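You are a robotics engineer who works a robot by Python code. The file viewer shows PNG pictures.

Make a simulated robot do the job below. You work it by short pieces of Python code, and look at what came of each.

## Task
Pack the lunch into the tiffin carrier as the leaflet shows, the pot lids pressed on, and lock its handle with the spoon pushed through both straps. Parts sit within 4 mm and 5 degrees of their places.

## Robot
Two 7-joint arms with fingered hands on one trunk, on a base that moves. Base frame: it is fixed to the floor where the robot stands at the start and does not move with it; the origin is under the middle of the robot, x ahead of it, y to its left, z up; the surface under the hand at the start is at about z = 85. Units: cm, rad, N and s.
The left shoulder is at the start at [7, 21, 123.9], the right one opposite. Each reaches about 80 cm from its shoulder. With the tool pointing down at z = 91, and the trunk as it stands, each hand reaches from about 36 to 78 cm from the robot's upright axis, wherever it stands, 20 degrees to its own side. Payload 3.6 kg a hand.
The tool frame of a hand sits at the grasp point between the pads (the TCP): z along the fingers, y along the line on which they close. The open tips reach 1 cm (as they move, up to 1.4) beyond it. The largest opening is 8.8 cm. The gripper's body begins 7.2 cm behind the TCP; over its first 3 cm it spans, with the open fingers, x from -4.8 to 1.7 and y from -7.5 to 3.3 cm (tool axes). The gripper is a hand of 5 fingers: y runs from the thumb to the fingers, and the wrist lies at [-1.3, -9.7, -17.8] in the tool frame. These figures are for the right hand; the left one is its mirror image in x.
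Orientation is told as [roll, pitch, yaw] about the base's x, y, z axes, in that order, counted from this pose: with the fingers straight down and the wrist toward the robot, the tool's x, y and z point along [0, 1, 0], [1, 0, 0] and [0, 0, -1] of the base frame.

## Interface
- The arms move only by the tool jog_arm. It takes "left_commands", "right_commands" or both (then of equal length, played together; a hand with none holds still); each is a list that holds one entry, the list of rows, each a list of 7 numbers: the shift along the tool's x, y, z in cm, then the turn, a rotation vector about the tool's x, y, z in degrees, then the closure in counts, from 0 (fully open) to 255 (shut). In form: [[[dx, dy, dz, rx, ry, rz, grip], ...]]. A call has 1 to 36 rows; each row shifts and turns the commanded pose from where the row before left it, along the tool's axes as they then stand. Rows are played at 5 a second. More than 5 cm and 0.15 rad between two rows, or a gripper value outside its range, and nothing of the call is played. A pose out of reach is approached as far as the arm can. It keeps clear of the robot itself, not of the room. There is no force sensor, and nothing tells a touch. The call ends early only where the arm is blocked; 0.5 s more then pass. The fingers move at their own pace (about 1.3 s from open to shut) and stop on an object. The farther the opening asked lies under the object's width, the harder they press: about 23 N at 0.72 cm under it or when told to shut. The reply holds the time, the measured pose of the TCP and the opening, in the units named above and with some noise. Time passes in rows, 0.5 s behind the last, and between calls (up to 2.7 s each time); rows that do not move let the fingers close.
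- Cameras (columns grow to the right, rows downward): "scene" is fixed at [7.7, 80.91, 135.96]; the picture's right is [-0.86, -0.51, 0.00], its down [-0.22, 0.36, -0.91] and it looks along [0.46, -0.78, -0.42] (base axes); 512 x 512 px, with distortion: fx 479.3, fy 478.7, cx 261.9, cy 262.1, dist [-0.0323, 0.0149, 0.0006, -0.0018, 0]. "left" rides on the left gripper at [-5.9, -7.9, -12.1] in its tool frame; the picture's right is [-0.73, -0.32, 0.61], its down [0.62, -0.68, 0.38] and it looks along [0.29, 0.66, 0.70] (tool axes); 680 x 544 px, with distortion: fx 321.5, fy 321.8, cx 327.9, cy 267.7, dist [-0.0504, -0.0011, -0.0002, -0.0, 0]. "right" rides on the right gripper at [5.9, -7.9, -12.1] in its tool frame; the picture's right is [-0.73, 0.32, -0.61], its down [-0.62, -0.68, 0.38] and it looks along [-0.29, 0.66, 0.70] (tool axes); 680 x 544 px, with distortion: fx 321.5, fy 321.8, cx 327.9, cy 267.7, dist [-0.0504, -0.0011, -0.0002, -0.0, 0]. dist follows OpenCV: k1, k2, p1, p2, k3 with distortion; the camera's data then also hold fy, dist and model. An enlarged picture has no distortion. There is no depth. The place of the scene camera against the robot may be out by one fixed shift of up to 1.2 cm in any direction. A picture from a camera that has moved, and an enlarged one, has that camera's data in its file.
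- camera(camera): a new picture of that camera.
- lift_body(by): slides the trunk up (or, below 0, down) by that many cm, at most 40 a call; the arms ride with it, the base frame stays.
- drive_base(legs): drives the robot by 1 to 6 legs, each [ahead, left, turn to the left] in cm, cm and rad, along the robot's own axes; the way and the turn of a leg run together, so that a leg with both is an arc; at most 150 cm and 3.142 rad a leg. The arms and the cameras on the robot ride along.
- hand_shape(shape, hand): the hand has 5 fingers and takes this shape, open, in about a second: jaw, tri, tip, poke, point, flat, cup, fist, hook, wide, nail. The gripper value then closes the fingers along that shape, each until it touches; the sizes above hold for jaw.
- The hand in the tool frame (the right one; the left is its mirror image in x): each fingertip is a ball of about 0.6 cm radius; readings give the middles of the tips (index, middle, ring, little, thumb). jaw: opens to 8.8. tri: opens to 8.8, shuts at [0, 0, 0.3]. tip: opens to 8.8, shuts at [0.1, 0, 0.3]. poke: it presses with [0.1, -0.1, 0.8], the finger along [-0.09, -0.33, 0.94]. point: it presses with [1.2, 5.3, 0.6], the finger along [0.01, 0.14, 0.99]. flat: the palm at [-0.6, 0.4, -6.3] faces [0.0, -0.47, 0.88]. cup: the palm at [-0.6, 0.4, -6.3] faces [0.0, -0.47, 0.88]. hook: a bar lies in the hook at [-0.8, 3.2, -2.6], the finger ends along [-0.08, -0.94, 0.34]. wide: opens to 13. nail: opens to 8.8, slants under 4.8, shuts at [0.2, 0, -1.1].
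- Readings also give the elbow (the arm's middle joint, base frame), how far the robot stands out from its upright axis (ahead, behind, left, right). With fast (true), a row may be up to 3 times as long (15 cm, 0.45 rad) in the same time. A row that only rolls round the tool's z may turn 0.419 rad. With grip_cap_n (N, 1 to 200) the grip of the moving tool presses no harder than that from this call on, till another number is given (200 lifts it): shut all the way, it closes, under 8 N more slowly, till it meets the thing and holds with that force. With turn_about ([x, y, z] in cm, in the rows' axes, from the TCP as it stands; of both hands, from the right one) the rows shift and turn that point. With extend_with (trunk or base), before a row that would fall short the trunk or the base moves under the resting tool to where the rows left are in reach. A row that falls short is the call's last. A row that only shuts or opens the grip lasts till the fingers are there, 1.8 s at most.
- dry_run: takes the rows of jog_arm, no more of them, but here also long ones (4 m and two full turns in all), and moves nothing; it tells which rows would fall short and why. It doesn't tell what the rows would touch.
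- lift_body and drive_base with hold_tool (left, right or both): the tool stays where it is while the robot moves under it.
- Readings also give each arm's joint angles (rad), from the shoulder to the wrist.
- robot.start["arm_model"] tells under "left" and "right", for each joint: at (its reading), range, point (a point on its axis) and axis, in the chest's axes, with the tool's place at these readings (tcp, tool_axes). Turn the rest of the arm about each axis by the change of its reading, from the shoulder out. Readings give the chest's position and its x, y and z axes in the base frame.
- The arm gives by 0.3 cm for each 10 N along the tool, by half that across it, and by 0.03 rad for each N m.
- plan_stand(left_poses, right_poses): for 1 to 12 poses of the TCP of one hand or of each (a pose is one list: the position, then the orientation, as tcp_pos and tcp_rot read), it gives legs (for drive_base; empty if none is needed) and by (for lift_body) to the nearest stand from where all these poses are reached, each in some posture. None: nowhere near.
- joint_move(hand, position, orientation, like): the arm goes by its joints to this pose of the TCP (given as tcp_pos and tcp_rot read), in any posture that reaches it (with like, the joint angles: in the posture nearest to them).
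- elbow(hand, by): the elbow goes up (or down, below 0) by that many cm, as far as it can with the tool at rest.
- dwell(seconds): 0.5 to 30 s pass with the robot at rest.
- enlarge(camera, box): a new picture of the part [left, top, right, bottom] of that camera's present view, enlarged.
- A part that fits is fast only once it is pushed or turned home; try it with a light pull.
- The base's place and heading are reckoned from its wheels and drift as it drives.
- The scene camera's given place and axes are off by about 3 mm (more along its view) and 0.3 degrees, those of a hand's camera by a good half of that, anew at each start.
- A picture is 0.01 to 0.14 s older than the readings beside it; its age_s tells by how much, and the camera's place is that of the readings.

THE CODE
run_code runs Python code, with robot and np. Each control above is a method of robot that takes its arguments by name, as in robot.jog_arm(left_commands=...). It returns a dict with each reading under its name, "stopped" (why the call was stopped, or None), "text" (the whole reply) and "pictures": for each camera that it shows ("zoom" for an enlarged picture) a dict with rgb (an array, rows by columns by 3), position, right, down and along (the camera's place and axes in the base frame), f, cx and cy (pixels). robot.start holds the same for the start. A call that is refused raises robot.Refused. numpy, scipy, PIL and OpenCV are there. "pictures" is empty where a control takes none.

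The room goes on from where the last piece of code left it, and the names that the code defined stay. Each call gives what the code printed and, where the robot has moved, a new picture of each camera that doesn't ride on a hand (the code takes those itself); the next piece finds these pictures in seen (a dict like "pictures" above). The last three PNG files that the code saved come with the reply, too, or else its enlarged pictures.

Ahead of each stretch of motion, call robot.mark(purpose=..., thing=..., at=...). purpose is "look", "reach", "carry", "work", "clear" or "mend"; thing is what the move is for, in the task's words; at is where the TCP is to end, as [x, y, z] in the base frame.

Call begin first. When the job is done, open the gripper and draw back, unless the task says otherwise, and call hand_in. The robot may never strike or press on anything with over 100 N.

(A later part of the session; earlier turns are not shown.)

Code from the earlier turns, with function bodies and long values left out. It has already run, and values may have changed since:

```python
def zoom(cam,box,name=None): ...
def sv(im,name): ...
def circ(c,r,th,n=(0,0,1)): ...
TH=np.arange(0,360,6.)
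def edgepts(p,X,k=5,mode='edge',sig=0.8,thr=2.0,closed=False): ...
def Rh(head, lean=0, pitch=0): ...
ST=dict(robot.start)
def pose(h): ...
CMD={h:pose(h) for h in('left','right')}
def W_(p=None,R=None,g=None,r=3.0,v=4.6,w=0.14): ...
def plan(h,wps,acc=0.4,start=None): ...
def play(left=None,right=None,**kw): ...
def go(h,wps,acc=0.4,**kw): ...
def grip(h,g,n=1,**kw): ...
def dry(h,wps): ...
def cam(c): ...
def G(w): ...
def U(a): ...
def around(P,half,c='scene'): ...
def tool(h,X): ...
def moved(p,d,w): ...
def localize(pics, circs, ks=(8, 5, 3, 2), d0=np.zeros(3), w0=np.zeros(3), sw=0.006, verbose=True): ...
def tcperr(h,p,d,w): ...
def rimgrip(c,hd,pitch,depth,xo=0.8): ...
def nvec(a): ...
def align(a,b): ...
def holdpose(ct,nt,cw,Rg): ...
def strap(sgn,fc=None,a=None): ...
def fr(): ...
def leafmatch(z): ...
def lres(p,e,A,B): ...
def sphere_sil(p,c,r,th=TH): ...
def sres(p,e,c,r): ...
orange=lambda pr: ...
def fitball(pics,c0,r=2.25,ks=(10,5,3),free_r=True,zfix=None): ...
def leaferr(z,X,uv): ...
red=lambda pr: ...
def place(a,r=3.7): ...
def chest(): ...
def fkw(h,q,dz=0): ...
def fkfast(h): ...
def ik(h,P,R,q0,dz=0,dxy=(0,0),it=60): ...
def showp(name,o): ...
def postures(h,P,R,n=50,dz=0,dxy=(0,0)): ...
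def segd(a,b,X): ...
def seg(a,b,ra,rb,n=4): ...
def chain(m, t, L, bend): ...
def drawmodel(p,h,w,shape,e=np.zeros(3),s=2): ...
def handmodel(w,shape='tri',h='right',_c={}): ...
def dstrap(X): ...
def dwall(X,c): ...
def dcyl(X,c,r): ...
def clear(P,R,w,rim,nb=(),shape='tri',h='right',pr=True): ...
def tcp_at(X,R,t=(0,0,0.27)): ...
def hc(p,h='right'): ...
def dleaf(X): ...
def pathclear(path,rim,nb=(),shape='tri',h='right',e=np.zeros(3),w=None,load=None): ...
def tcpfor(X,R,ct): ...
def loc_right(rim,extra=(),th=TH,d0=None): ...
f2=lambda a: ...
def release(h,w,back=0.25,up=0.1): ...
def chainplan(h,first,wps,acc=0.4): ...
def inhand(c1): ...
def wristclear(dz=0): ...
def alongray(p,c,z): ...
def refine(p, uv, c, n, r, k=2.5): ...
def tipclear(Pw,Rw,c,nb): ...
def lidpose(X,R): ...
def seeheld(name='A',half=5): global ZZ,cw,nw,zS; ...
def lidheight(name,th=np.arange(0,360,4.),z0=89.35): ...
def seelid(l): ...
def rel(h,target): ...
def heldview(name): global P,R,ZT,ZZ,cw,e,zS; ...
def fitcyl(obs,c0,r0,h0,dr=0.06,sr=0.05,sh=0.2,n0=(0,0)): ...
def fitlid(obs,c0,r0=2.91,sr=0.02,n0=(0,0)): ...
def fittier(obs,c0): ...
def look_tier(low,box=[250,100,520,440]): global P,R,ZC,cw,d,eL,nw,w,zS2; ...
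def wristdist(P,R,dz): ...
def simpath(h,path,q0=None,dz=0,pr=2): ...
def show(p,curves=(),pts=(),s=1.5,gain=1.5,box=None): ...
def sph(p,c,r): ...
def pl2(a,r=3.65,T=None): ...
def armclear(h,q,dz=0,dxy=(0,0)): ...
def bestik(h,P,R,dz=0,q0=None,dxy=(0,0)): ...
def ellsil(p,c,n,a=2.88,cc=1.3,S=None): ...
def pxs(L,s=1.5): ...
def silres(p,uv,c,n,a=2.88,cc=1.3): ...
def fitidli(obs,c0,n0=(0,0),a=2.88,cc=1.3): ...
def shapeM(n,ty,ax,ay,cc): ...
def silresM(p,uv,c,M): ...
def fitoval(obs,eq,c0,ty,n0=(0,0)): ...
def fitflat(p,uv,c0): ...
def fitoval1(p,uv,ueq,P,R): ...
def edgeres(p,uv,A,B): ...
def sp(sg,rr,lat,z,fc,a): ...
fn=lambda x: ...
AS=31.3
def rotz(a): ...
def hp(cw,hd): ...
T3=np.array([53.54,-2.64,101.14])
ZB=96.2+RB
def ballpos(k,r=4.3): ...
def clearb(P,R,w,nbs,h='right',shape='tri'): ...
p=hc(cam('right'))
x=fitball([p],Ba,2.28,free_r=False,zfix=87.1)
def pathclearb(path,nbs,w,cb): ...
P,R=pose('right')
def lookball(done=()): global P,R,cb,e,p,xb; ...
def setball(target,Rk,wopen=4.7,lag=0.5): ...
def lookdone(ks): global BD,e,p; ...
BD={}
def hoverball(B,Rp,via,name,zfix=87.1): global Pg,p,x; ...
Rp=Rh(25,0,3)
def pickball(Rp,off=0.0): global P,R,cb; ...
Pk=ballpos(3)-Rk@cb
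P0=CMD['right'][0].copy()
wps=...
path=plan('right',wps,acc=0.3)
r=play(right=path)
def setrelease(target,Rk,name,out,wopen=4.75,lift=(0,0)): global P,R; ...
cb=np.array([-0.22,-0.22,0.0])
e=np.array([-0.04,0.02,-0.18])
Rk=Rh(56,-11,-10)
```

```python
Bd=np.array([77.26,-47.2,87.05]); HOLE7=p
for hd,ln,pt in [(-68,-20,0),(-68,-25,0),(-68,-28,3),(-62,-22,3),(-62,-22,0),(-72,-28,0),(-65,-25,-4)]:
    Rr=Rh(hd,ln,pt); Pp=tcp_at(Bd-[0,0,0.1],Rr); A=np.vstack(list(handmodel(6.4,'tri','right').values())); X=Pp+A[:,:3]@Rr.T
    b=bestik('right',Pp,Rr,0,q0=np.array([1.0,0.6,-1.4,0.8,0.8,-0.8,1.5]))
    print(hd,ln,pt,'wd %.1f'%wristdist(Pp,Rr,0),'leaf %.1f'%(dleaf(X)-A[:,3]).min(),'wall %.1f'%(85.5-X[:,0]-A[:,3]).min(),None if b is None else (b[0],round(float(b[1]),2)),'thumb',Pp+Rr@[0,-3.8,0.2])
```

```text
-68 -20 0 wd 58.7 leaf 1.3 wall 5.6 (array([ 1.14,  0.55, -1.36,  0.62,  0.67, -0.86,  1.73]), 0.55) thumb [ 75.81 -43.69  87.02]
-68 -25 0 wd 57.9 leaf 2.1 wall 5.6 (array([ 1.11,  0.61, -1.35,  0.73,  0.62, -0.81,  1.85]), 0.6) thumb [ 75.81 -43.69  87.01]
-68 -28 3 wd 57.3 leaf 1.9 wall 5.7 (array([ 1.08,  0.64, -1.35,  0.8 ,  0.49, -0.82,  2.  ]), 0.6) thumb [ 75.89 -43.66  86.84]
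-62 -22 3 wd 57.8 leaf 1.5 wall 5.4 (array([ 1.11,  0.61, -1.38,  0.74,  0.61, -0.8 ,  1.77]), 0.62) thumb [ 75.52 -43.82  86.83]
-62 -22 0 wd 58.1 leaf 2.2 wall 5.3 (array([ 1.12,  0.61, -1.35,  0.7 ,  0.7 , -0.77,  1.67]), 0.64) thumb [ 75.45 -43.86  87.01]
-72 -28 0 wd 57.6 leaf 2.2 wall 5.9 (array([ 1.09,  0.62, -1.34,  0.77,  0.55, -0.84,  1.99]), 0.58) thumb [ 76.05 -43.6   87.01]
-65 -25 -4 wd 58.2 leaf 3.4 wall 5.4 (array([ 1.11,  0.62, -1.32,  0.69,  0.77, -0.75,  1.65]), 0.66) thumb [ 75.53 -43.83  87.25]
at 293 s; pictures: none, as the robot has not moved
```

```python
Rp=Rh(-67,-25,-3)
via=[W_([59,-32,101.5],Rh(0,-15,-3)),W_([70,-49,96],Rh(-58,-24,-3))]
Pg=tcp_at(Bd-[0,0,0.1],Rp); pr=plan('right',via+[W_(Pg+[0.1,0.1,4.7],Rp,G(6.4),v=3.5)]); simpath('right',pr,pr=3); pathclear(pr,T3)
```

```text
[ 56.6  -12.35 105.05] err 0.00 q [ 1.88  0.71 -1.98  1.87  1.65 -0.73  0.43] elbow [ 37.75 -44.53 130.32]
[ 57.69 -21.23 103.44] err 0.00 q [ 1.91  0.95 -2.08  1.96  1.45 -0.7   0.71] elbow [ 32.84 -50.   129.12]
[ 59.06 -31.41 101.57] err 0.00 q [ 1.91  1.17 -2.14  1.94  1.28 -0.7   0.97] elbow [ 27.52 -53.82 127.03]
[ 63.15 -38.41  99.43] err 0.00 q [ 1.83  1.18 -2.14  1.79  1.08 -0.69  1.37] elbow [ 27.49 -53.95 125.87]
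[ 67.48 -45.11  97.26] err 0.00 q [ 1.72  1.1  -2.11  1.56  0.96 -0.72  1.74] elbow [ 29.71 -52.78 124.77]
[ 74.06 -47.97  93.7 ] err 0.00 q [ 1.56  0.84 -2.07  1.13  1.02 -0.72  1.97] elbow [ 36.   -47.64 122.17]
[ 77.26 -47.16  91.89] err 0.00 q [ 1.47  0.67 -2.05  0.87  1.11 -0.7   1.95] elbow [ 39.   -43.57 119.92]
at 293 s; pictures: none, as the robot has not moved
```

```python
hoverball(Bd,Rp,via,'third orange ball',zfix=87.2)
P,R=pose('right')
sv(show(p,[circ(*sphere_sil(p,x[:3],x[3])[:2],TH,sphere_sil(p,x[:3],x[3])[2])]+[circ(tcp_at(x[:3]-[0,0,0.1],Rp)+Rp@np.array(t),0.6,TH) for t in ST['right_fingertips'][:2]+ST['right_fingertips'][4:]],s=1.5,gain=1.5),'a.png')
```

```text
19 x 1 every row is in reach
right fingertips at the last pose, as now bent (base frame): [[79.3, -50.3, 87.0], [78.1, -50.8, 86.2], [73.3, -48.5, 90.5], [72.3, -48.8, 90.6], [75.5, -43.7, 87.0]]
right 18 rows; meas [ 77.12 -47.34  91.88] err [-0.14 -0.18 -0.01] rot err [0.07 0.34 0.08] w 6.34 t 296.9
right pos [ 77.12 -47.34  91.88] rpy [ 24.75   2.92 -65.66] w 6.34 q [ 1.47  0.69 -2.02  0.9   1.07 -0.72  1.96] elb [ 38.67 -44.6  119.99] t 296.9
ball [ 77.32 -47.34  87.2    2.28] [40] med 0.28
at 297 s; pictures: scene, a.png
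```

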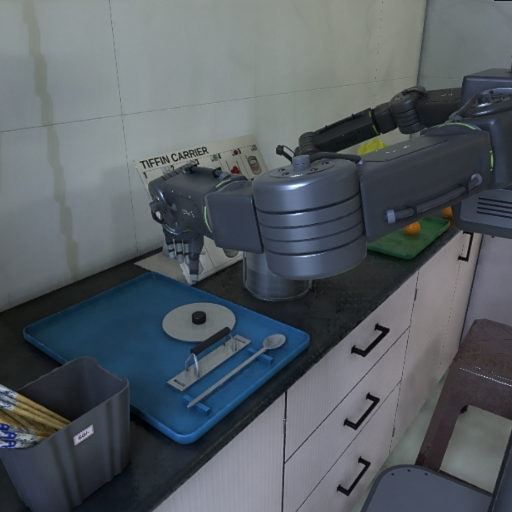

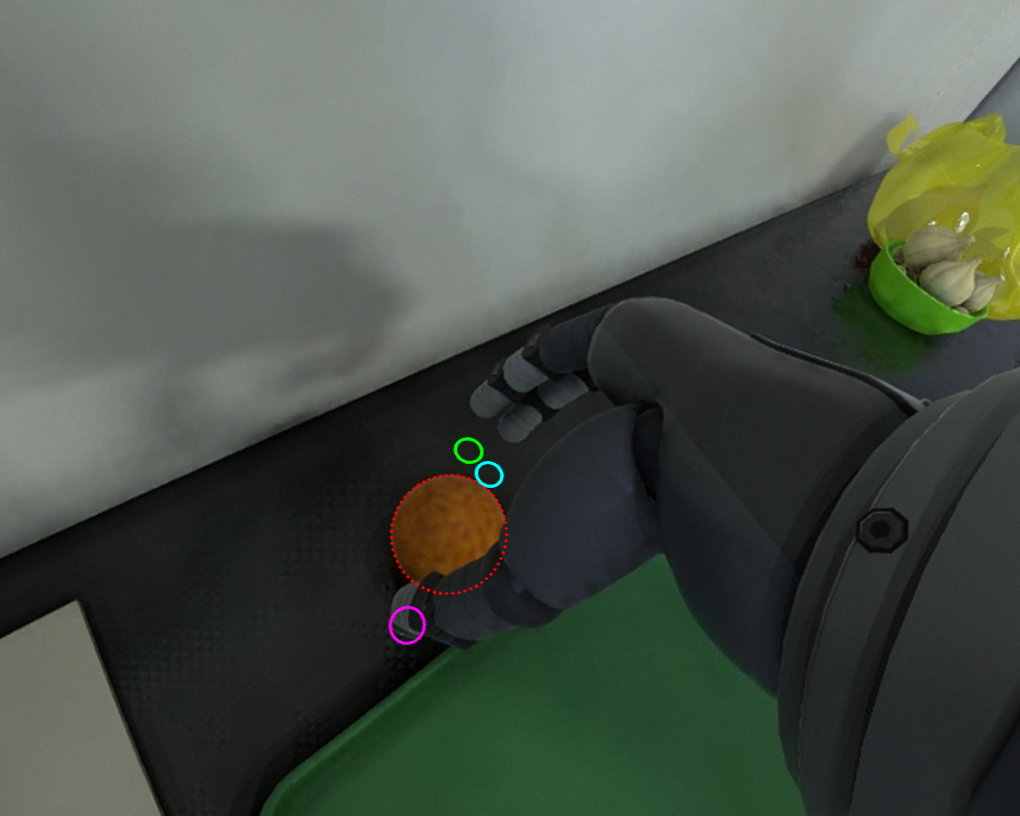

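```python
pickball(Rp,-0.05)
Rk=Rh(-15,-11,-10); Pk=ballpos(2)-Rk@cb; print(Pk,clearb(Pk,Rk,4.8,[BD[3]]))
P0=CMD['right'][0].copy()
wps=[W_(P0+[-0.5,-0.2,5],v=2),W_([69,-48,97],Rh(-55,-22,-3)),W_([58,-30,102.5],Rh(-20,-14,-5)),W_([55,-11,105.6],Rh(-15,-11,-8),r=2),W_(Pk+[-0.3,-1.5,6.6],Rk,r=1.5,v=3),W_(Pk+[0,-0.6,2.2],Rk,v=2)]
path=plan('right',wps,acc=0.3); print(len(path)); simpath('right',path,pr=3); pathclear(path[:10],T3); pathclearb(path,[BD[4],BD[3]],3.9,cb); dr=dry('right',wps+[W_(Pk,Rk)])
```

```text
right 4 rows; meas [ 77.26 -47.3   87.19] err [-0.02 -0.01 -0.13] rot err [0.07 0.34 0.03] w 6.34 t 298.4
None
right 1 rows; meas [ 77.13 -47.27  87.2 ] err [-0.15  0.02 -0.12] rot err [0.07 0.34 0.03] w 3.7 t 300.5
[[0.85, 2.4, 0.32], [-0.79, 2.43, 0.28], [-2.11, -0.53, -5.2], [-3.04, -0.58, -5.78], [-0.04, -2.84, 0.43]]
ball [ 77.22 -47.02  87.22   2.28] [33] med 0.53
in hand [ 0.17 -0.19  0.06]
[54.04  1.43 98.48] {'strap': (0.79, 'index'), 'wall': (0.45, 'index'), 'nb': (0.69, 'thumb')}
21
[ 77.19 -47.33  88.25] err 0.00 q [ 1.36  0.63 -1.99  0.76  1.08 -0.64  1.94] elbow [ 39.4  -42.39 117.32]
[ 74.3  -47.65  93.81] err 0.00 q [ 1.54  0.84 -2.02  1.13  1.   -0.75  1.96] elbow [ 36.23 -47.61 121.92]
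[ 65.19 -41.77  98.9 ] err 0.00 q [ 1.76  1.13 -2.07  1.72  0.94 -0.87  1.75] elbow [ 29.1  -53.28 125.44]
[ 58.42 -30.29 102.33] err 0.00 q [ 1.87  1.12 -2.06  2.07  1.01 -0.99  1.59] elbow [ 29.06 -53.14 127.27]
[ 55.94 -16.97 104.63] err 0.00 q [ 1.88  0.77 -1.97  2.12  1.09 -1.17  1.83] elbow [ 36.84 -46.06 130.18]
[ 54.5   -6.63 105.39] err 0.00 q [ 1.86  0.45 -1.89  2.01  1.19 -1.26  1.97] elbow [ 41.67 -37.44 131.35]
[ 53.85   0.27 103.43] err 0.00 q [ 1.8   0.23 -1.87  1.86  1.19 -1.27  2.05] elbow [ 43.7  -30.82 130.09]
[ 54.04   0.83 100.68] err 0.00 q [ 1.75  0.2  -1.9   1.83  1.14 -1.24  2.07] elbow [ 44.09 -29.91 128.5 ]
[ 53.84  -0.85 105.01] {'strap': (2.46, 'index'), 'wall': (4.19, 'index'), 'nb': (4.18, 'thumb')} ball strap 3.8 wall 4.0
[ 53.85   0.27 103.43] {'strap': (1.7, 'index'), 'wall': (2.62, 'index'), 'nb': (2.98, 'thumb')} ball strap 3.4 wall 2.2
[ 53.98   0.65 101.55] {'strap': (1.39, 'index'), 'wall': (1.4, 'index'), 'nb': (1.66, 'thumb')} ball strap 3.1 wall 1.1
[ 54.04   0.83 100.68] {'strap': (1.25, 'index'), 'wall': (1.13, 'index'), 'nb': (1.22, 'thumb')} ball strap 3.0 wall 0.9
22 x 1 every row is in reach
right fingertips at the last pose, as now bent (base frame): [[56.3, 1.7, 97.9], [55.9, 0.3, 97.6], [53.5, -1.7, 103.3], [53.2, -2.6, 103.6], [51.1, 2.1, 98.7]]
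at 300 s; pictures: scene, a.png
```

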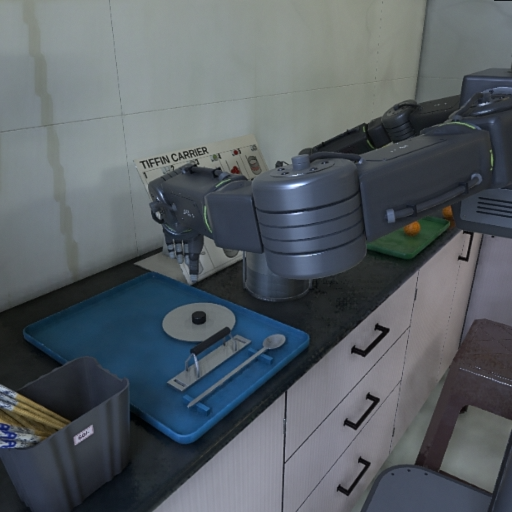

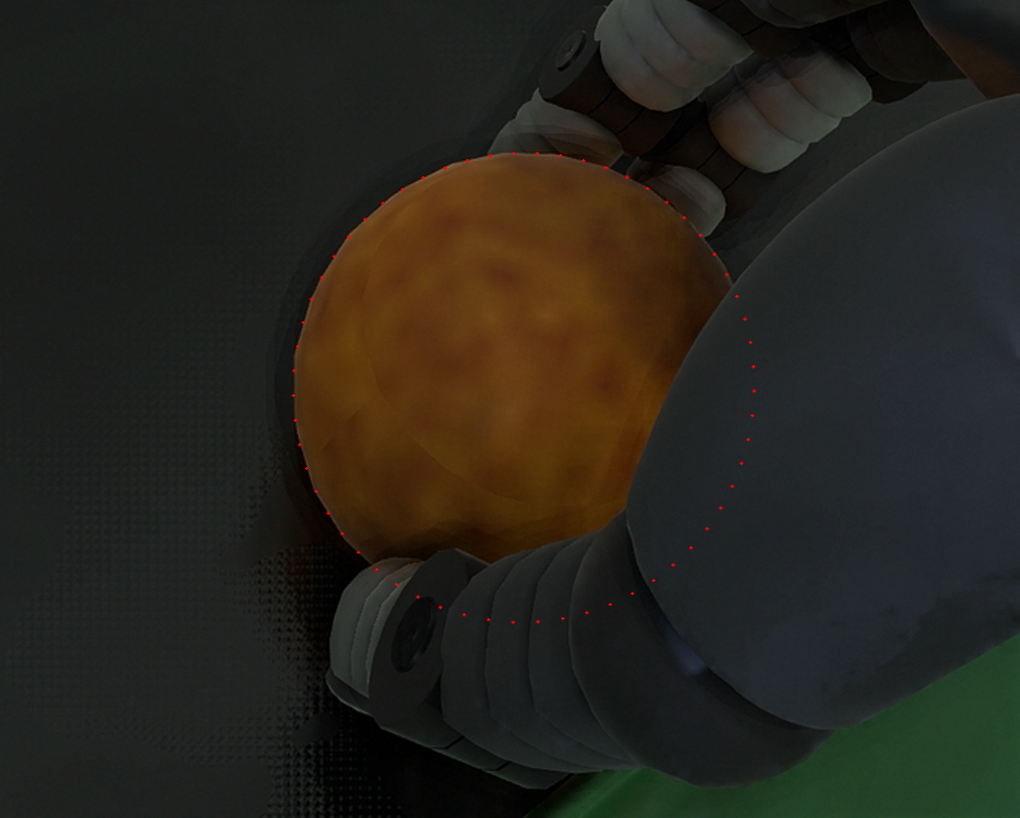

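```python
robot.mark(purpose='carry',thing='third orange ball',at=list(np.round(Pk,1)))
r=play(right=path); print(r.get('stopped')); print(ST['right_fingertips'])
def lookball2(done=()):
    global P,R,p,e
    P,R=pose('right'); z=hc(around(T3,9.5,'right'))
    d_,w_=localize([z],[(T3,6.99,'ridge',TH)],ks=(10,5,3,2),d0=np.array([-0.04,0,-0.15]),sw=0.0012); e=tcperr('right',z,d_,w_); print('e',e); p=moved(z,d_,w_)
    cur=[circ(T3,7.0,TH),strap(1),strap(-1)]
    for c in [P+e+R@cb]+list(done):
        cc,rr,n=sphere_sil(p,c,2.28); cur.append(circ(cc,rr,TH,n))
    sv(show(p,cur,s=1.5,gain=1.3),'a.png')
lookball2([BD[4],BD[3]])
```

```text
right 21 rows; meas [ 53.86   0.66 100.78] err [-0.18 -0.17  0.1 ] rot err [0.12 0.25 0.11] w 3.7 t 305.9
None
[[0.74, 2.36, 0.32], [-0.79, 2.43, 0.28], [-2.15, -0.37, -5.5], [-3.11, -0.61, -5.92], [0.03, -2.65, 0.33]]
cam shift [-0.1   0.02 -0.21] turn deg [-0.02  0.01 -0.  ] n 46 med 0.13618978847504093
e [-0.11  0.02 -0.21]
at 306 s; pictures: scene, a.png
```

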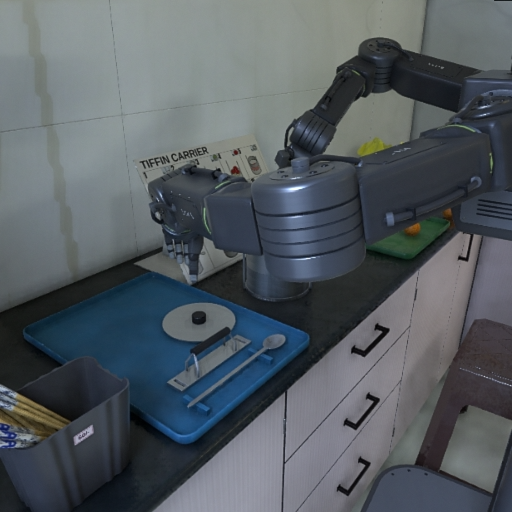

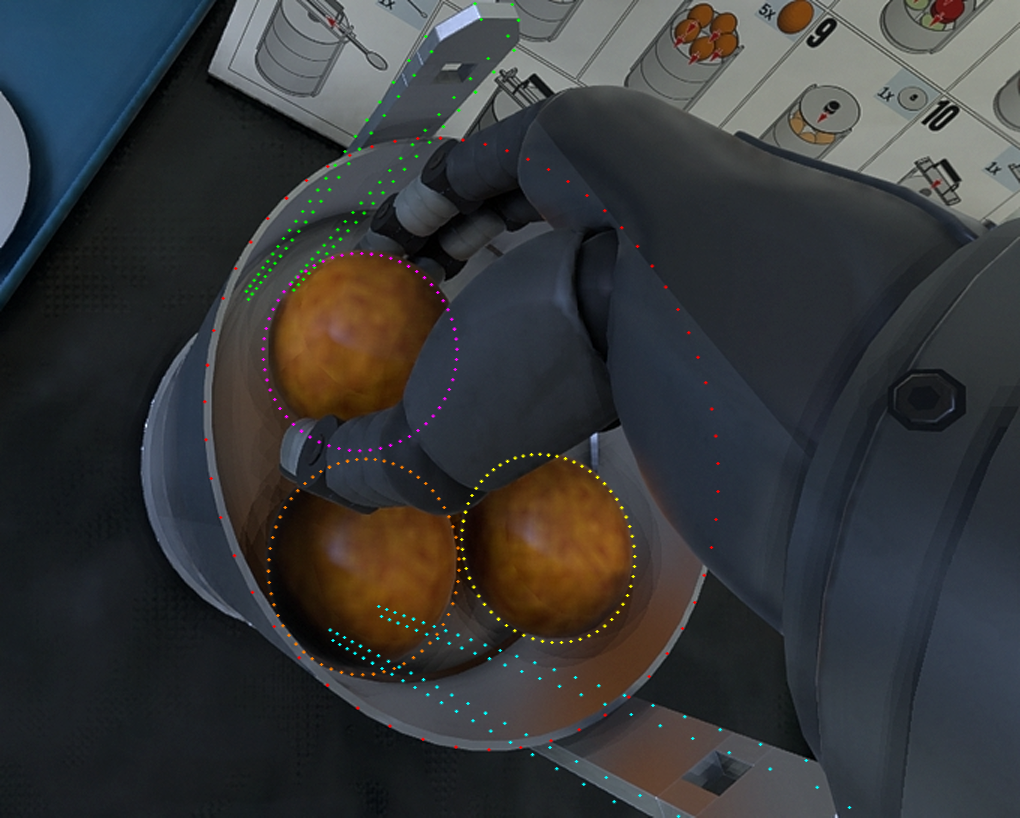

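```python
cb=np.array([0.08,-0.19,0.06])
tgt=np.r_[(T3+4.25*U(AS+270+144+2))[:2],ZB-0.05]
print(clearb(tgt-Rk@cb,Rk,4.75,[BD[3]]))
setrelease(tgt,Rk,'third orange ball',[W_([54.5,-10,105.4],Rh(-12,-8,-5),G(6.4),v=3)])
lookdone([4,3,2])
```

```text
{'strap': (0.88, 'index'), 'wall': (0.53, 'index'), 'nb': (0.66, 'thumb')}
right 4 rows; meas [53.98  1.51 98.52] err [-0.16 -0.06  0.02] rot err [0.12 0.25 0.11] w 3.73 t 306.9
ball at [53.7   1.66 98.3 ] target [53.74  1.61 98.43] None
right 11 rows; meas [ 54.27 -10.29 105.5 ] err [-0.23 -0.29  0.1 ] rot err [ 0.11  0.3  -0.05] w 6.32 t 310.2
None
cam shift [-0.2   0.11 -0.26] turn deg [ 0.07 -0.52  0.  ] n 65 med 0.49053755462933313
tcp err [-0.08  0.13 -0.22]
ball [50.82 -6.15 98.46  2.28] [50] med 0.56
4 off [ 0.08 -0.25 -0.02]
ball [49.42 -1.04 98.47  2.28] [45] med 0.53
3 off [-0.16 -0.06 -0.01]
ball [53.52  1.36 98.47  2.28] [39] med 1.15
2 off [-0.37 -0.29 -0.01]
at 310 s; pictures: scene, a.png
```

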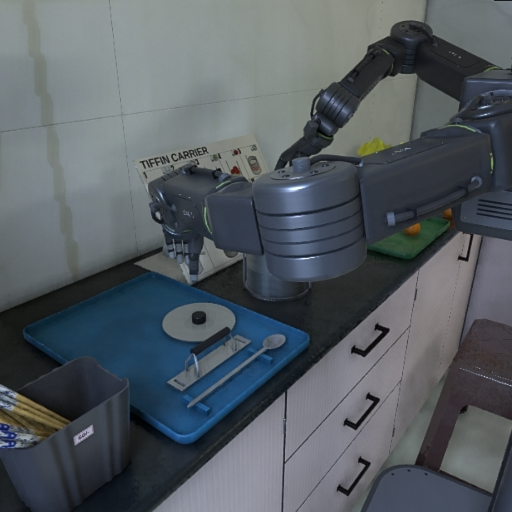

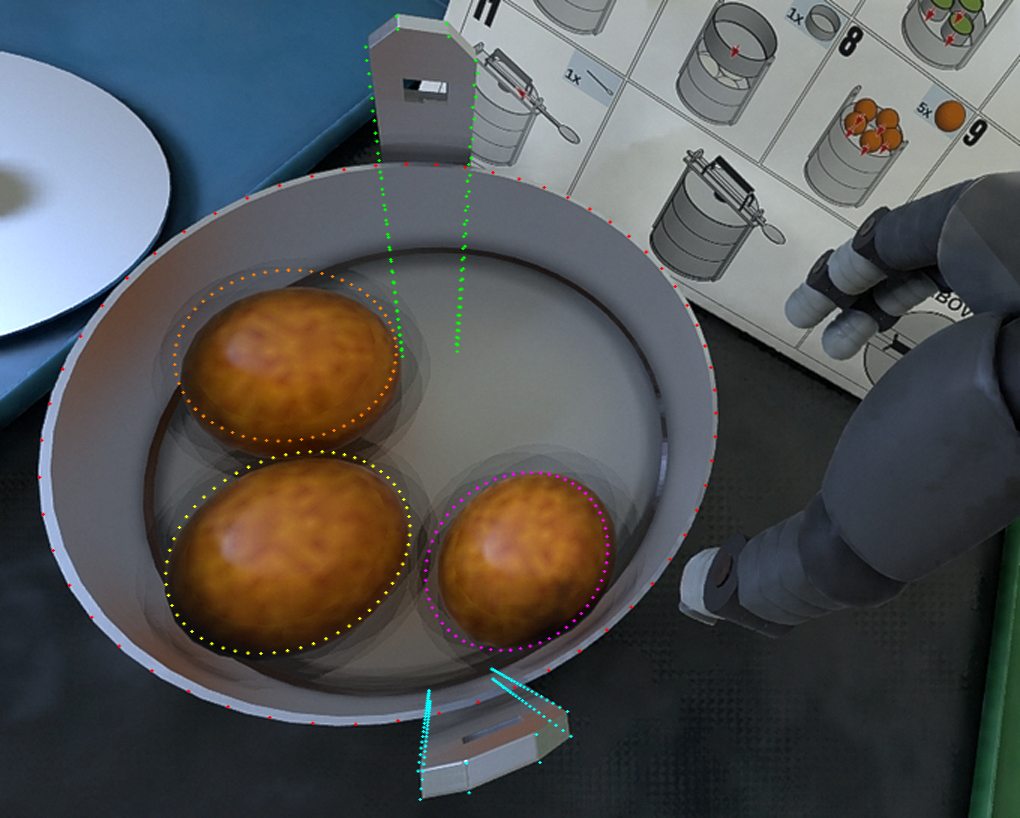

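```python
z=hc(around(T3,9.5,'right'))
d_,w_=localize([z],[(T3,6.99,'ridge',TH)],ks=(10,5,3,2),d0=np.array([-0.04,0,-0.15]),sw=0.0015); HOLE8=moved(z,d_,w_)
for k in (4,3): fitball([HOLE7,HOLE8],BD[k],2.25,free_r=True)
for k in (4,3,2): 
    xx=fitball([HOLE8],BD[k],2.22,free_r=False)
ee=edgepts(HOLE8,circ(T3-[0,0,4.94],6.6,np.arange(-40,60,3)),8,'edge'); print(len(ee))
sv(show(HOLE8,[circ(T3,7.0,TH),circ(T3-[0,0,4.94],6.85,TH),circ(T3-[0,0,5.4],6.5,TH)],s=1.5,gain=1.5),'a.png')
```

```text
cam shift [-0.21  0.13 -0.27] turn deg [ 0.03 -0.55  0.  ] n 65 med 0.3615022937789886
ball [50.8  -6.13 98.51  2.24] [35, 49] med 0.93
ball [49.36 -1.04 98.44  2.29] [40, 42] med 0.86
ball [50.78 -6.11 98.83  2.22] [50] med 0.20
ball [49.41 -1.1  98.8   2.22] [44] med 0.36
ball [53.47  1.25 98.67  2.22] [52] med 0.28
34
at 310 s; pictures: a.png
```

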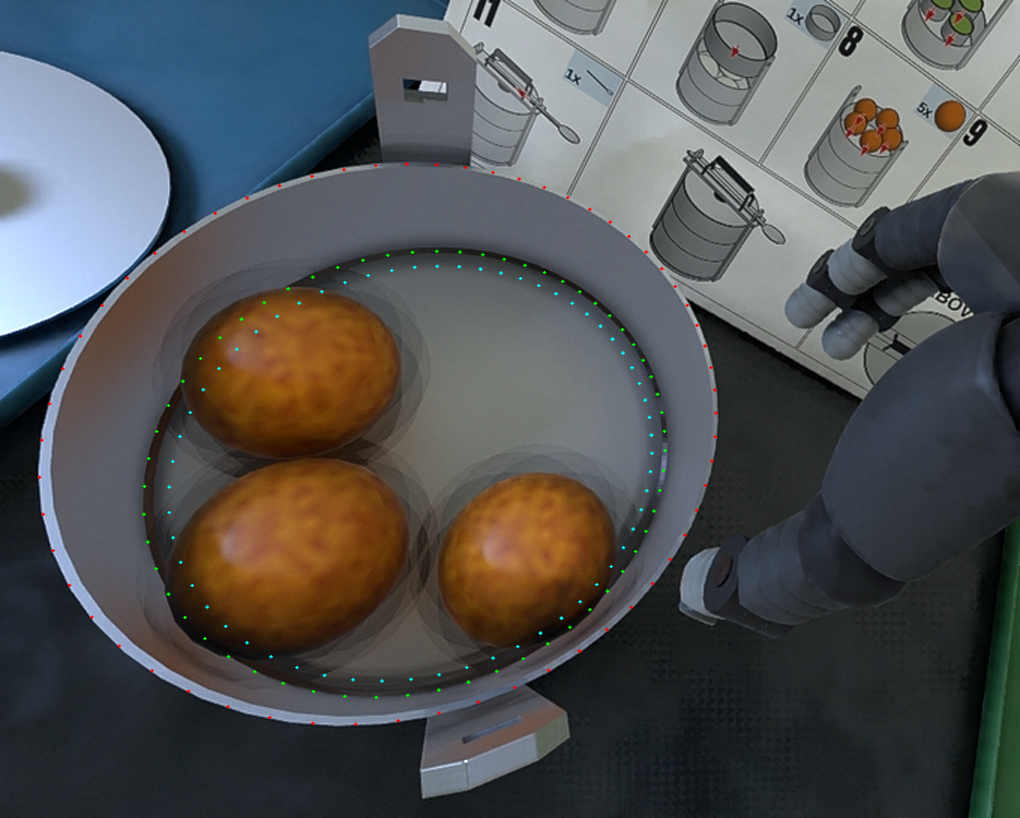

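```python
BD[2]=np.array([53.5,1.3,98.48])
Be=np.array([29.3,-70.8,87.05]); Rp=Rh(-25,0,3)
via=[W_([50,-24,104],Rh(-12,-5,0)),W_([34,-62,96.5],Rh(-22,0,3))]
Pg=tcp_at(Be-[0,0,0.1],Rp); pr=plan('right',via+[W_(Pg+[0.1,0.1,4.7],Rp,G(6.4),v=3.5)]); simpath('right',pr,pr=3); pathclear(pr,T3)
hoverball(Be,Rp,via,'fourth orange ball',zfix=87.2)
```

```text
[ 54.16 -11.05 105.29] err 0.00 q [ 2.01  0.52 -2.06  2.12  1.15 -1.17  1.96] elbow [ 39.42 -39.52 134.38]
[ 50.63 -22.03 104.19] err 0.01 q [ 2.1   0.89 -2.23  2.39  0.94 -1.19  1.89] elbow [ 32.69 -48.86 132.88]
[ 45.68 -34.25 101.98] err 0.96 q [ 2.26  1.51 -2.47  2.51  0.77 -1.22  1.46] elbow [ 17.92 -56.94 124.42]
[ 40.58 -46.38  99.58] err 0.00 q [ 2.19  2.16 -2.26  2.45  0.82 -1.19  0.76] elbow [  2.42 -53.24 113.51]
[ 35.47 -58.51  97.19] err 0.00 q [ 2.07  2.37 -2.07  2.17  1.03 -0.98  0.3 ] elbow [ -3.4  -49.78 113.07]
[ 31.01 -67.63  93.53] err 0.00 q [ 2.05  2.39 -2.06  1.84  1.24 -0.83 -0.05] elbow [ -4.1  -49.28 113.12]
[ 29.39 -70.69  91.92] err 0.00 q [ 2.07  2.38 -2.08  1.7   1.32 -0.79 -0.19] elbow [ -3.65 -49.49 112.83]
19 x 1 right hand would fall short: row 7, 8 (row 7: joint 4 at its end (1 is at the shoulder); short by 4.6 cm and 0.017 rad; another posture of the arm reaches the last pose; with extend_with the robot looks for a place from which the rows are in reach)
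right fingertips at the last pose, as now bent (base frame): [[32.8, -71.8, 87.1], [32.2, -73.1, 87.1], [27.6, -72.5, 91.9], [27.1, -73.3, 92.4], [25.6, -69.3, 86.8]]
at 310 s; pictures: scene
```

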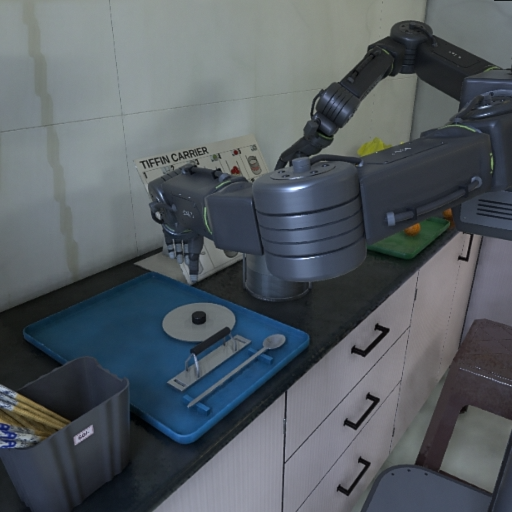

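```python
Rp=Rh(-20,0,3)
via=[W_([54.5,-30,102],Rh(-5,-5,0),r=8),W_([44,-58,96.5],Rh(-10,0,0),r=8)]
Pg=tcp_at(Be-[0,0,0.1],Rp); pr=plan('right',via+[W_(Pg+[0.1,0.1,4.7],Rp,G(6.4),v=3.5)]); simpath('right',pr,pr=3); pathclear(pr,T3)
hoverball(Be,Rp,via,'fourth orange ball',zfix=87.2)
```

```text
[ 54.5  -11.12 105.21] err 0.00 q [ 2.01  0.53 -2.06  2.1   1.15 -1.16  1.94] elbow [ 39.42 -39.61 134.26]
[ 54.49 -22.71 103.24] err 0.00 q [ 2.06  0.9  -2.23  2.23  0.97 -1.04  1.7 ] elbow [ 32.92 -49.02 131.95]
[ 52.29 -35.79 100.86] err 0.01 q [ 2.17  1.37 -2.42  2.25  0.9  -0.93  1.24] elbow [ 21.51 -56.08 126.61]
[ 47.65 -48.26  98.41] err 0.00 q [ 2.24  1.86 -2.38  2.15  1.   -0.97  0.63] elbow [  9.66 -56.44 117.98]
[ 41.99 -59.08  95.95] err 0.00 q [ 2.16  2.11 -2.22  1.96  1.15 -0.92  0.18] elbow [  3.17 -53.97 114.71]
[ 34.77 -66.02  93.61] err 0.00 q [ 2.1   2.29 -2.12  1.81  1.29 -0.86 -0.12] elbow [ -1.48 -51.14 113.24]
[ 29.39 -70.7   91.92] err 0.00 q [ 2.09  2.38 -2.07  1.66  1.42 -0.83 -0.35] elbow [ -3.3  -49.57 112.46]
20 x 1 every row is in reach
right fingertips at the last pose, as now bent (base frame): [[32.9, -71.5, 87.1], [32.4, -72.8, 87.1], [27.8, -72.6, 91.9], [27.3, -73.4, 92.4], [25.5, -69.6, 86.8]]
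right 19 rows; meas [ 29.31 -70.85  91.98] err [-0.08 -0.15  0.06] rot err [0.03 0.25 0.06] w 6.32 t 315.2
right pos [ 29.31 -70.85  91.98] rpy [ -0.06  -2.75 -19.94] w 6.32 q [ 1.85  2.3  -2.06  1.68  1.55 -0.65 -0.31] elb [ -3.83 -51.7  116.89] t 315.2
ball [ 29.79 -70.79  87.18   2.28] [60] med 0.31
at 315 s; pictures: scene, a.png
```

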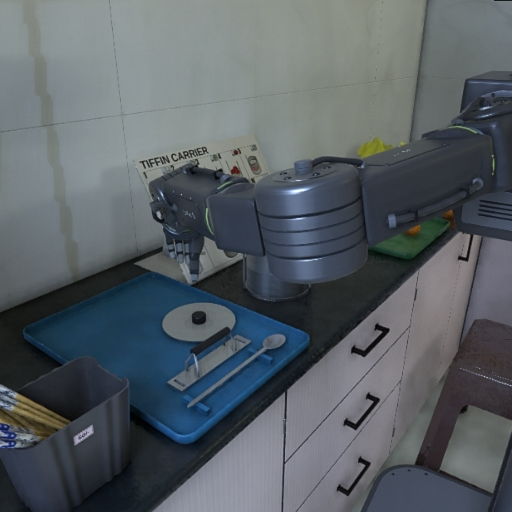

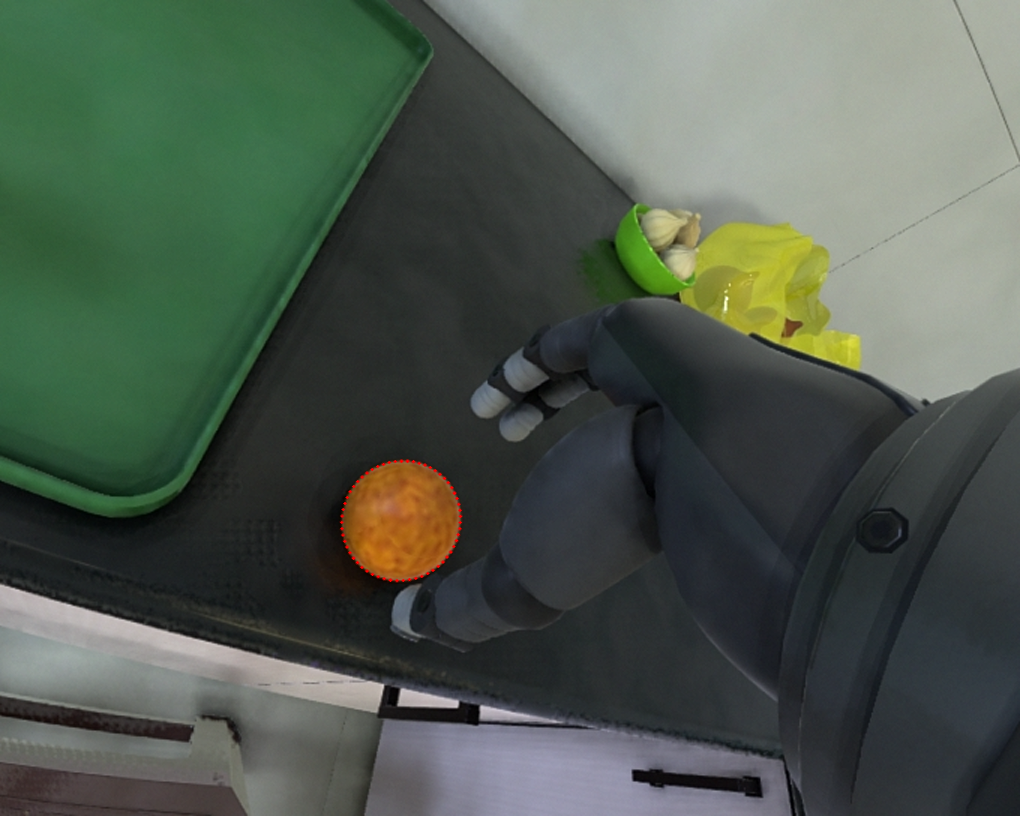

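```python
x=fitball([p],x[:3],2.28,free_r=False,zfix=87.05)
pickball(Rp,-0.05)
tgt=np.r_[(T3+4.25*U(AS+270-1.5))[:2],ZB]
for hd,ln,pt in [(41,20,-10),(40,15,-8),(38,18,-6),(42,24,-10)]:
    Rr=Rh(hd,ln,pt); print(hd,ln,pt,clearb(tgt-Rr@cb,Rr,4.75,[BD[4]]))
Rk=Rh(41,20,-10); Pk=tgt-Rk@cb
P0=CMD['right'][0].copy()
wps=[W_(P0+[0.5,0.2,5],v=2),W_([46,-57,97.5],Rh(5,8,-3),r=8),W_([56,-28,103.5],Rh(33,17,-8),r=8),W_(Pk+[0,-2.5,6.7],Rk,r=1.5,v=4),W_(Pk+[-0.3,0.5,5.2],Rk,r=1,v=2.5),W_(Pk+[-0.3,0.5,2.2],Rk,v=2)]
path=plan('right',wps,acc=0.3); print(len(path)); simpath('right',path,pr=3); pathclearb(path,[BD[4],BD[3],BD[2]],3.9,cb); dr=dry('right',wps+[W_(Pk,Rk)])
```

```text
ball [ 29.84 -70.85  87.05   2.28] [60] med 0.01
right 4 rows; meas [ 29.66 -70.89  87.35] err [-0.2  -0.11  0.13] rot err [-0.01  0.15  0.06] w 6.32 t 316.5
None
right 1 rows; meas [ 29.64 -70.88  87.33] err [-0.22 -0.1   0.11] rot err [0.03 0.25 0.06] w 3.77 t 317.9
[[0.74, 2.31, 0.28], [-0.69, 2.54, 0.3], [-2.09, -0.48, -5.06], [-2.95, -0.61, -5.42], [0.0, -2.75, 0.25]]
ball [ 29.53 -70.87  87.18   2.28] [33] med 0.42
in hand [-0.03 -0.12  0.14]
41 20 -10 {'strap': (2.67, 'index'), 'wall': (0.55, 'middle'), 'nb': (0.12, 'thumb')}
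40 15 -8 {'strap': (2.75, 'index'), 'wall': (0.41, 'little'), 'nb': (0.16, 'thumb')}
38 18 -6 {'strap': (2.41, 'flange'), 'wall': (0.46, 'middle'), 'nb': (-0.01, 'thumb')}
42 24 -10 {'strap': (2.45, 'flange'), 'wall': (0.62, 'middle'), 'nb': (0.08, 'thumb')}
24
[ 29.95 -70.75  88.1 ] err 0.00 q [ 1.95  2.26 -2.21  1.6   1.54 -0.57 -0.34] elbow [ -2.43 -51.8  115.42]
[ 32.39 -68.81  92.91] err 0.00 q [ 1.85  2.23 -2.06  1.74  1.46 -0.65 -0.2 ] elbow [ -2.37 -52.46 117.64]
[ 41.64 -60.69  96.04] err 0.00 q [ 1.82  1.99 -2.04  1.91  1.27 -0.76  0.02] elbow [  3.85 -55.72 119.78]
[ 48.48 -49.79  98.99] err 0.00 q [ 1.84  1.72 -2.03  2.08  1.13 -0.89  0.25] elbow [ 11.93 -57.4  121.86]
[ 52.75 -37.44 101.55] err 0.00 q [ 1.86  1.36 -2.02  2.18  1.04 -1.01  0.5 ] elbow [ 22.26 -56.16 124.95]
[ 55.67 -25.23 103.66] err 0.00 q [ 1.86  0.95 -1.96  2.14  1.07 -1.11  0.67] elbow [ 32.84 -50.15 128.24]
[ 55.79 -13.72 104.82] err 0.00 q [ 1.84  0.59 -1.89  2.04  1.11 -1.21  0.82] elbow [ 39.74 -41.33 130.07]
[ 55.43  -5.81 103.45] err 0.00 q [ 1.8   0.33 -1.87  1.9   1.1  -1.24  0.91] elbow [ 42.77 -33.93 129.53]
[ 55.41  -5.69 100.78] err 0.00 q [ 1.75  0.31 -1.9   1.89  1.04 -1.22  0.94] elbow [ 43.13 -33.51 128.05]
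[ 55.74 -10.12 105.15] {'strap': (5.72, 'thumb'), 'wall': (2.54, 'index'), 'nb': (6.09, 'index')} ball strap 6.1 wall 1.7
[ 55.61  -7.6  104.73] {'strap': (4.11, 'index'), 'wall': (2.66, 'middle'), 'nb': (4.79, 'thumb')} ball strap 5.5 wall 1.5
[ 55.43  -5.81 103.45] {'strap': (2.79, 'middle'), 'wall': (2.15, 'middle'), 'nb': (3.05, 'thumb')} ball strap 5.4 wall 1.6
[ 55.41  -5.69 101.62] {'strap': (2.68, 'middle'), 'wall': (1.32, 'middle'), 'nb': (1.5, 'thumb')} ball strap 5.4 wall 1.0
[ 55.41  -5.69 100.78] {'strap': (2.68, 'middle'), 'wall': (1.17, 'middle'), 'nb': (0.9, 'thumb')} ball strap 5.4 wall 1.0
24 x 1 every row is in reach
right fingertips at the last pose, as now bent (base frame): [[56.8, -4.4, 97.6], [57.9, -5.4, 98.1], [55.9, -6.3, 104.0], [56.4, -6.8, 104.8], [53.3, -8.0, 98.9]]
at 318 s; pictures: scene, a.png
```

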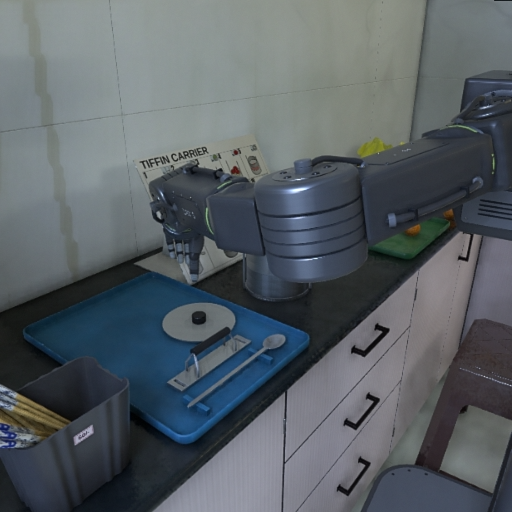

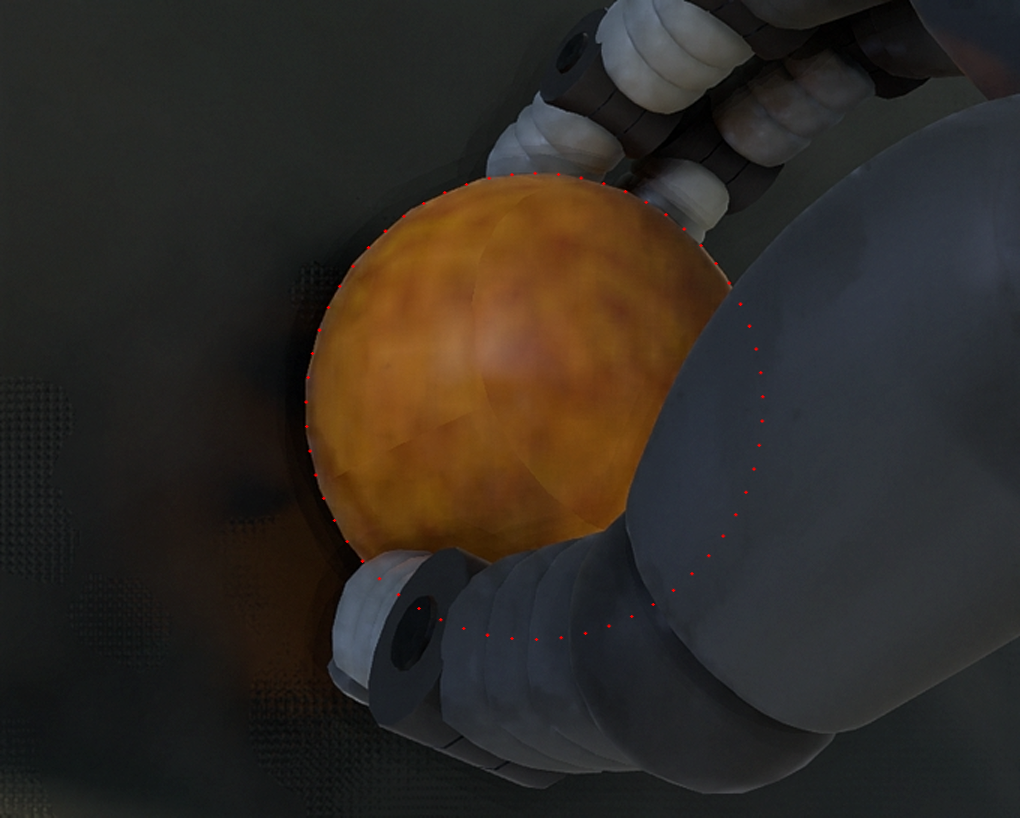

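```python
robot.mark(purpose='carry',thing='fourth orange ball',at=list(np.round(Pk,1)))
r=play(right=path); print(r.get('stopped')); print(ST['right_fingertips'])
lookball2([BD[4],BD[3],BD[2]])
```

```text
right 24 rows; meas [ 55.4   -5.66 100.72] err [-0.01  0.03 -0.06] rot err [ 0.23  0.26 -0.02] w 3.78 t 324.1
None
[[0.83, 2.18, 0.34], [-0.69, 2.32, 0.31], [-2.14, -0.42, -5.51], [-3.11, -0.37, -5.97], [-0.04, -2.68, 0.25]]
cam shift [-0.12 -0.07 -0.24] turn deg [ 0.15 -0.24 -0.  ] n 52 med 0.3700151551123453
e [-0.08 -0.04 -0.2 ]
at 324 s; pictures: scene, a.png
```

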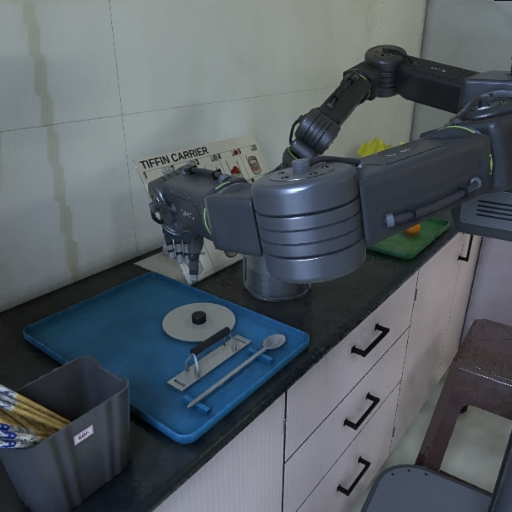

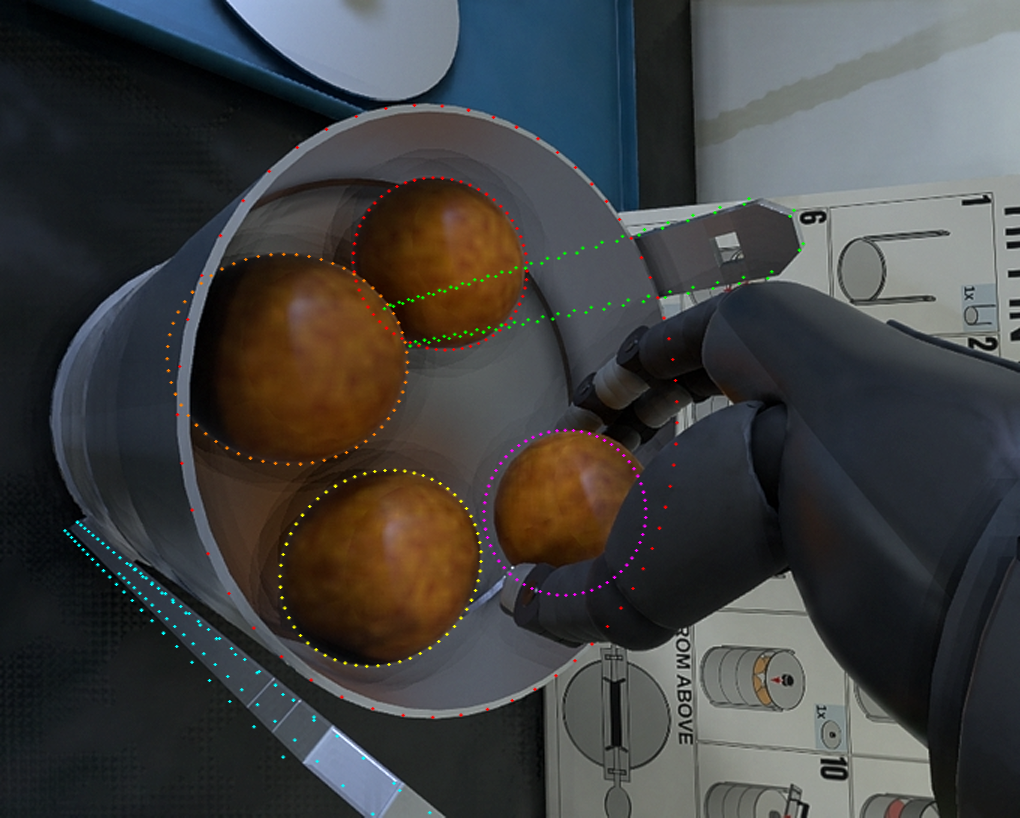

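```python
cb=np.array([-0.27,-0.14,0.04])
tgt=np.r_[(T3+4.25*U(AS+270-0.5))[:2],ZB+0.05]
Rk=Rh(42,20,-10); print(clearb(tgt-Rk@cb,Rk,4.65,[BD[4]]))
setrelease(tgt,Rk,'fourth orange ball',[W_([55.5,-12,105.2],Rh(35,12,-6),G(6.4),v=3)],wopen=4.65)
def lookdone(ks):
    global p,e,BD
    z=hc(around(T3,9.5,'right')); d_,w_=localize([z],[(T3,6.99,'ridge',TH)],ks=(10,5,3,2),d0=np.array([-0.04,0,-0.15]),sw=0.0015); e=tcperr('right',z,d_,w_); p=moved(z,d_,w_)
    cur=[circ(T3,7.0,TH),strap(1),strap(-1)]
    for k in ks:
        try:
            xx=fitball([p],BD.get(k,ballpos(k)),2.24,ks=(8,4,3),free_r=False,zfix=ZB); BD[k]=xx[:3]; print(k,'off',xx[:3]-ballpos(k))
        except Exception as ex: print(k,ex)
        cc,rr,n=sphere_sil(p,ballpos(k),2.26); cur.append(circ(cc,rr,TH,n))
    sv(show(p,cur,s=1.5,gain=1.5),'a.png')
lookdone([4,3,2,0]); HOLE9=p
```

```text
{'strap': (2.64, 'index'), 'wall': (0.56, 'little'), 'nb': (-0.03, 'thumb')}
right 4 rows; meas [55.61 -6.04 98.44] err [-0.13 -0.06 -0.07] rot err [0.1  0.24 0.03] w 3.78 t 325.3
ball at [55.6  -6.37 98.31] target [55.72 -6.29 98.53] None
right 10 rows; meas [ 55.29 -12.13 105.11] err [-0.21 -0.13 -0.09] rot err [-0.07  0.27  0.28] w 6.14 t 328.7
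None
cam shift [-0.21 -0.16  0.1 ] turn deg [ 0.12 -0.01 -0.  ] n 62 med 0.512394258123679
ball [50.74 -6.13 98.48  2.24] [39] med 0.53
4 off [ 0.01 -0.23 -0.  ]
ball [49.24 -1.2  98.66  2.24] [44] med 0.94
3 off [-0.34 -0.22  0.18]
ball [53.43  1.31 98.48  2.24] [48] med 0.72
2 off [-0.47 -0.34  0.  ]
ball [55.74 -6.55 98.49  2.24] [39] med 0.66
0 off [-0.03 -0.24  0.01]
at 329 s; pictures: scene, a.png
```

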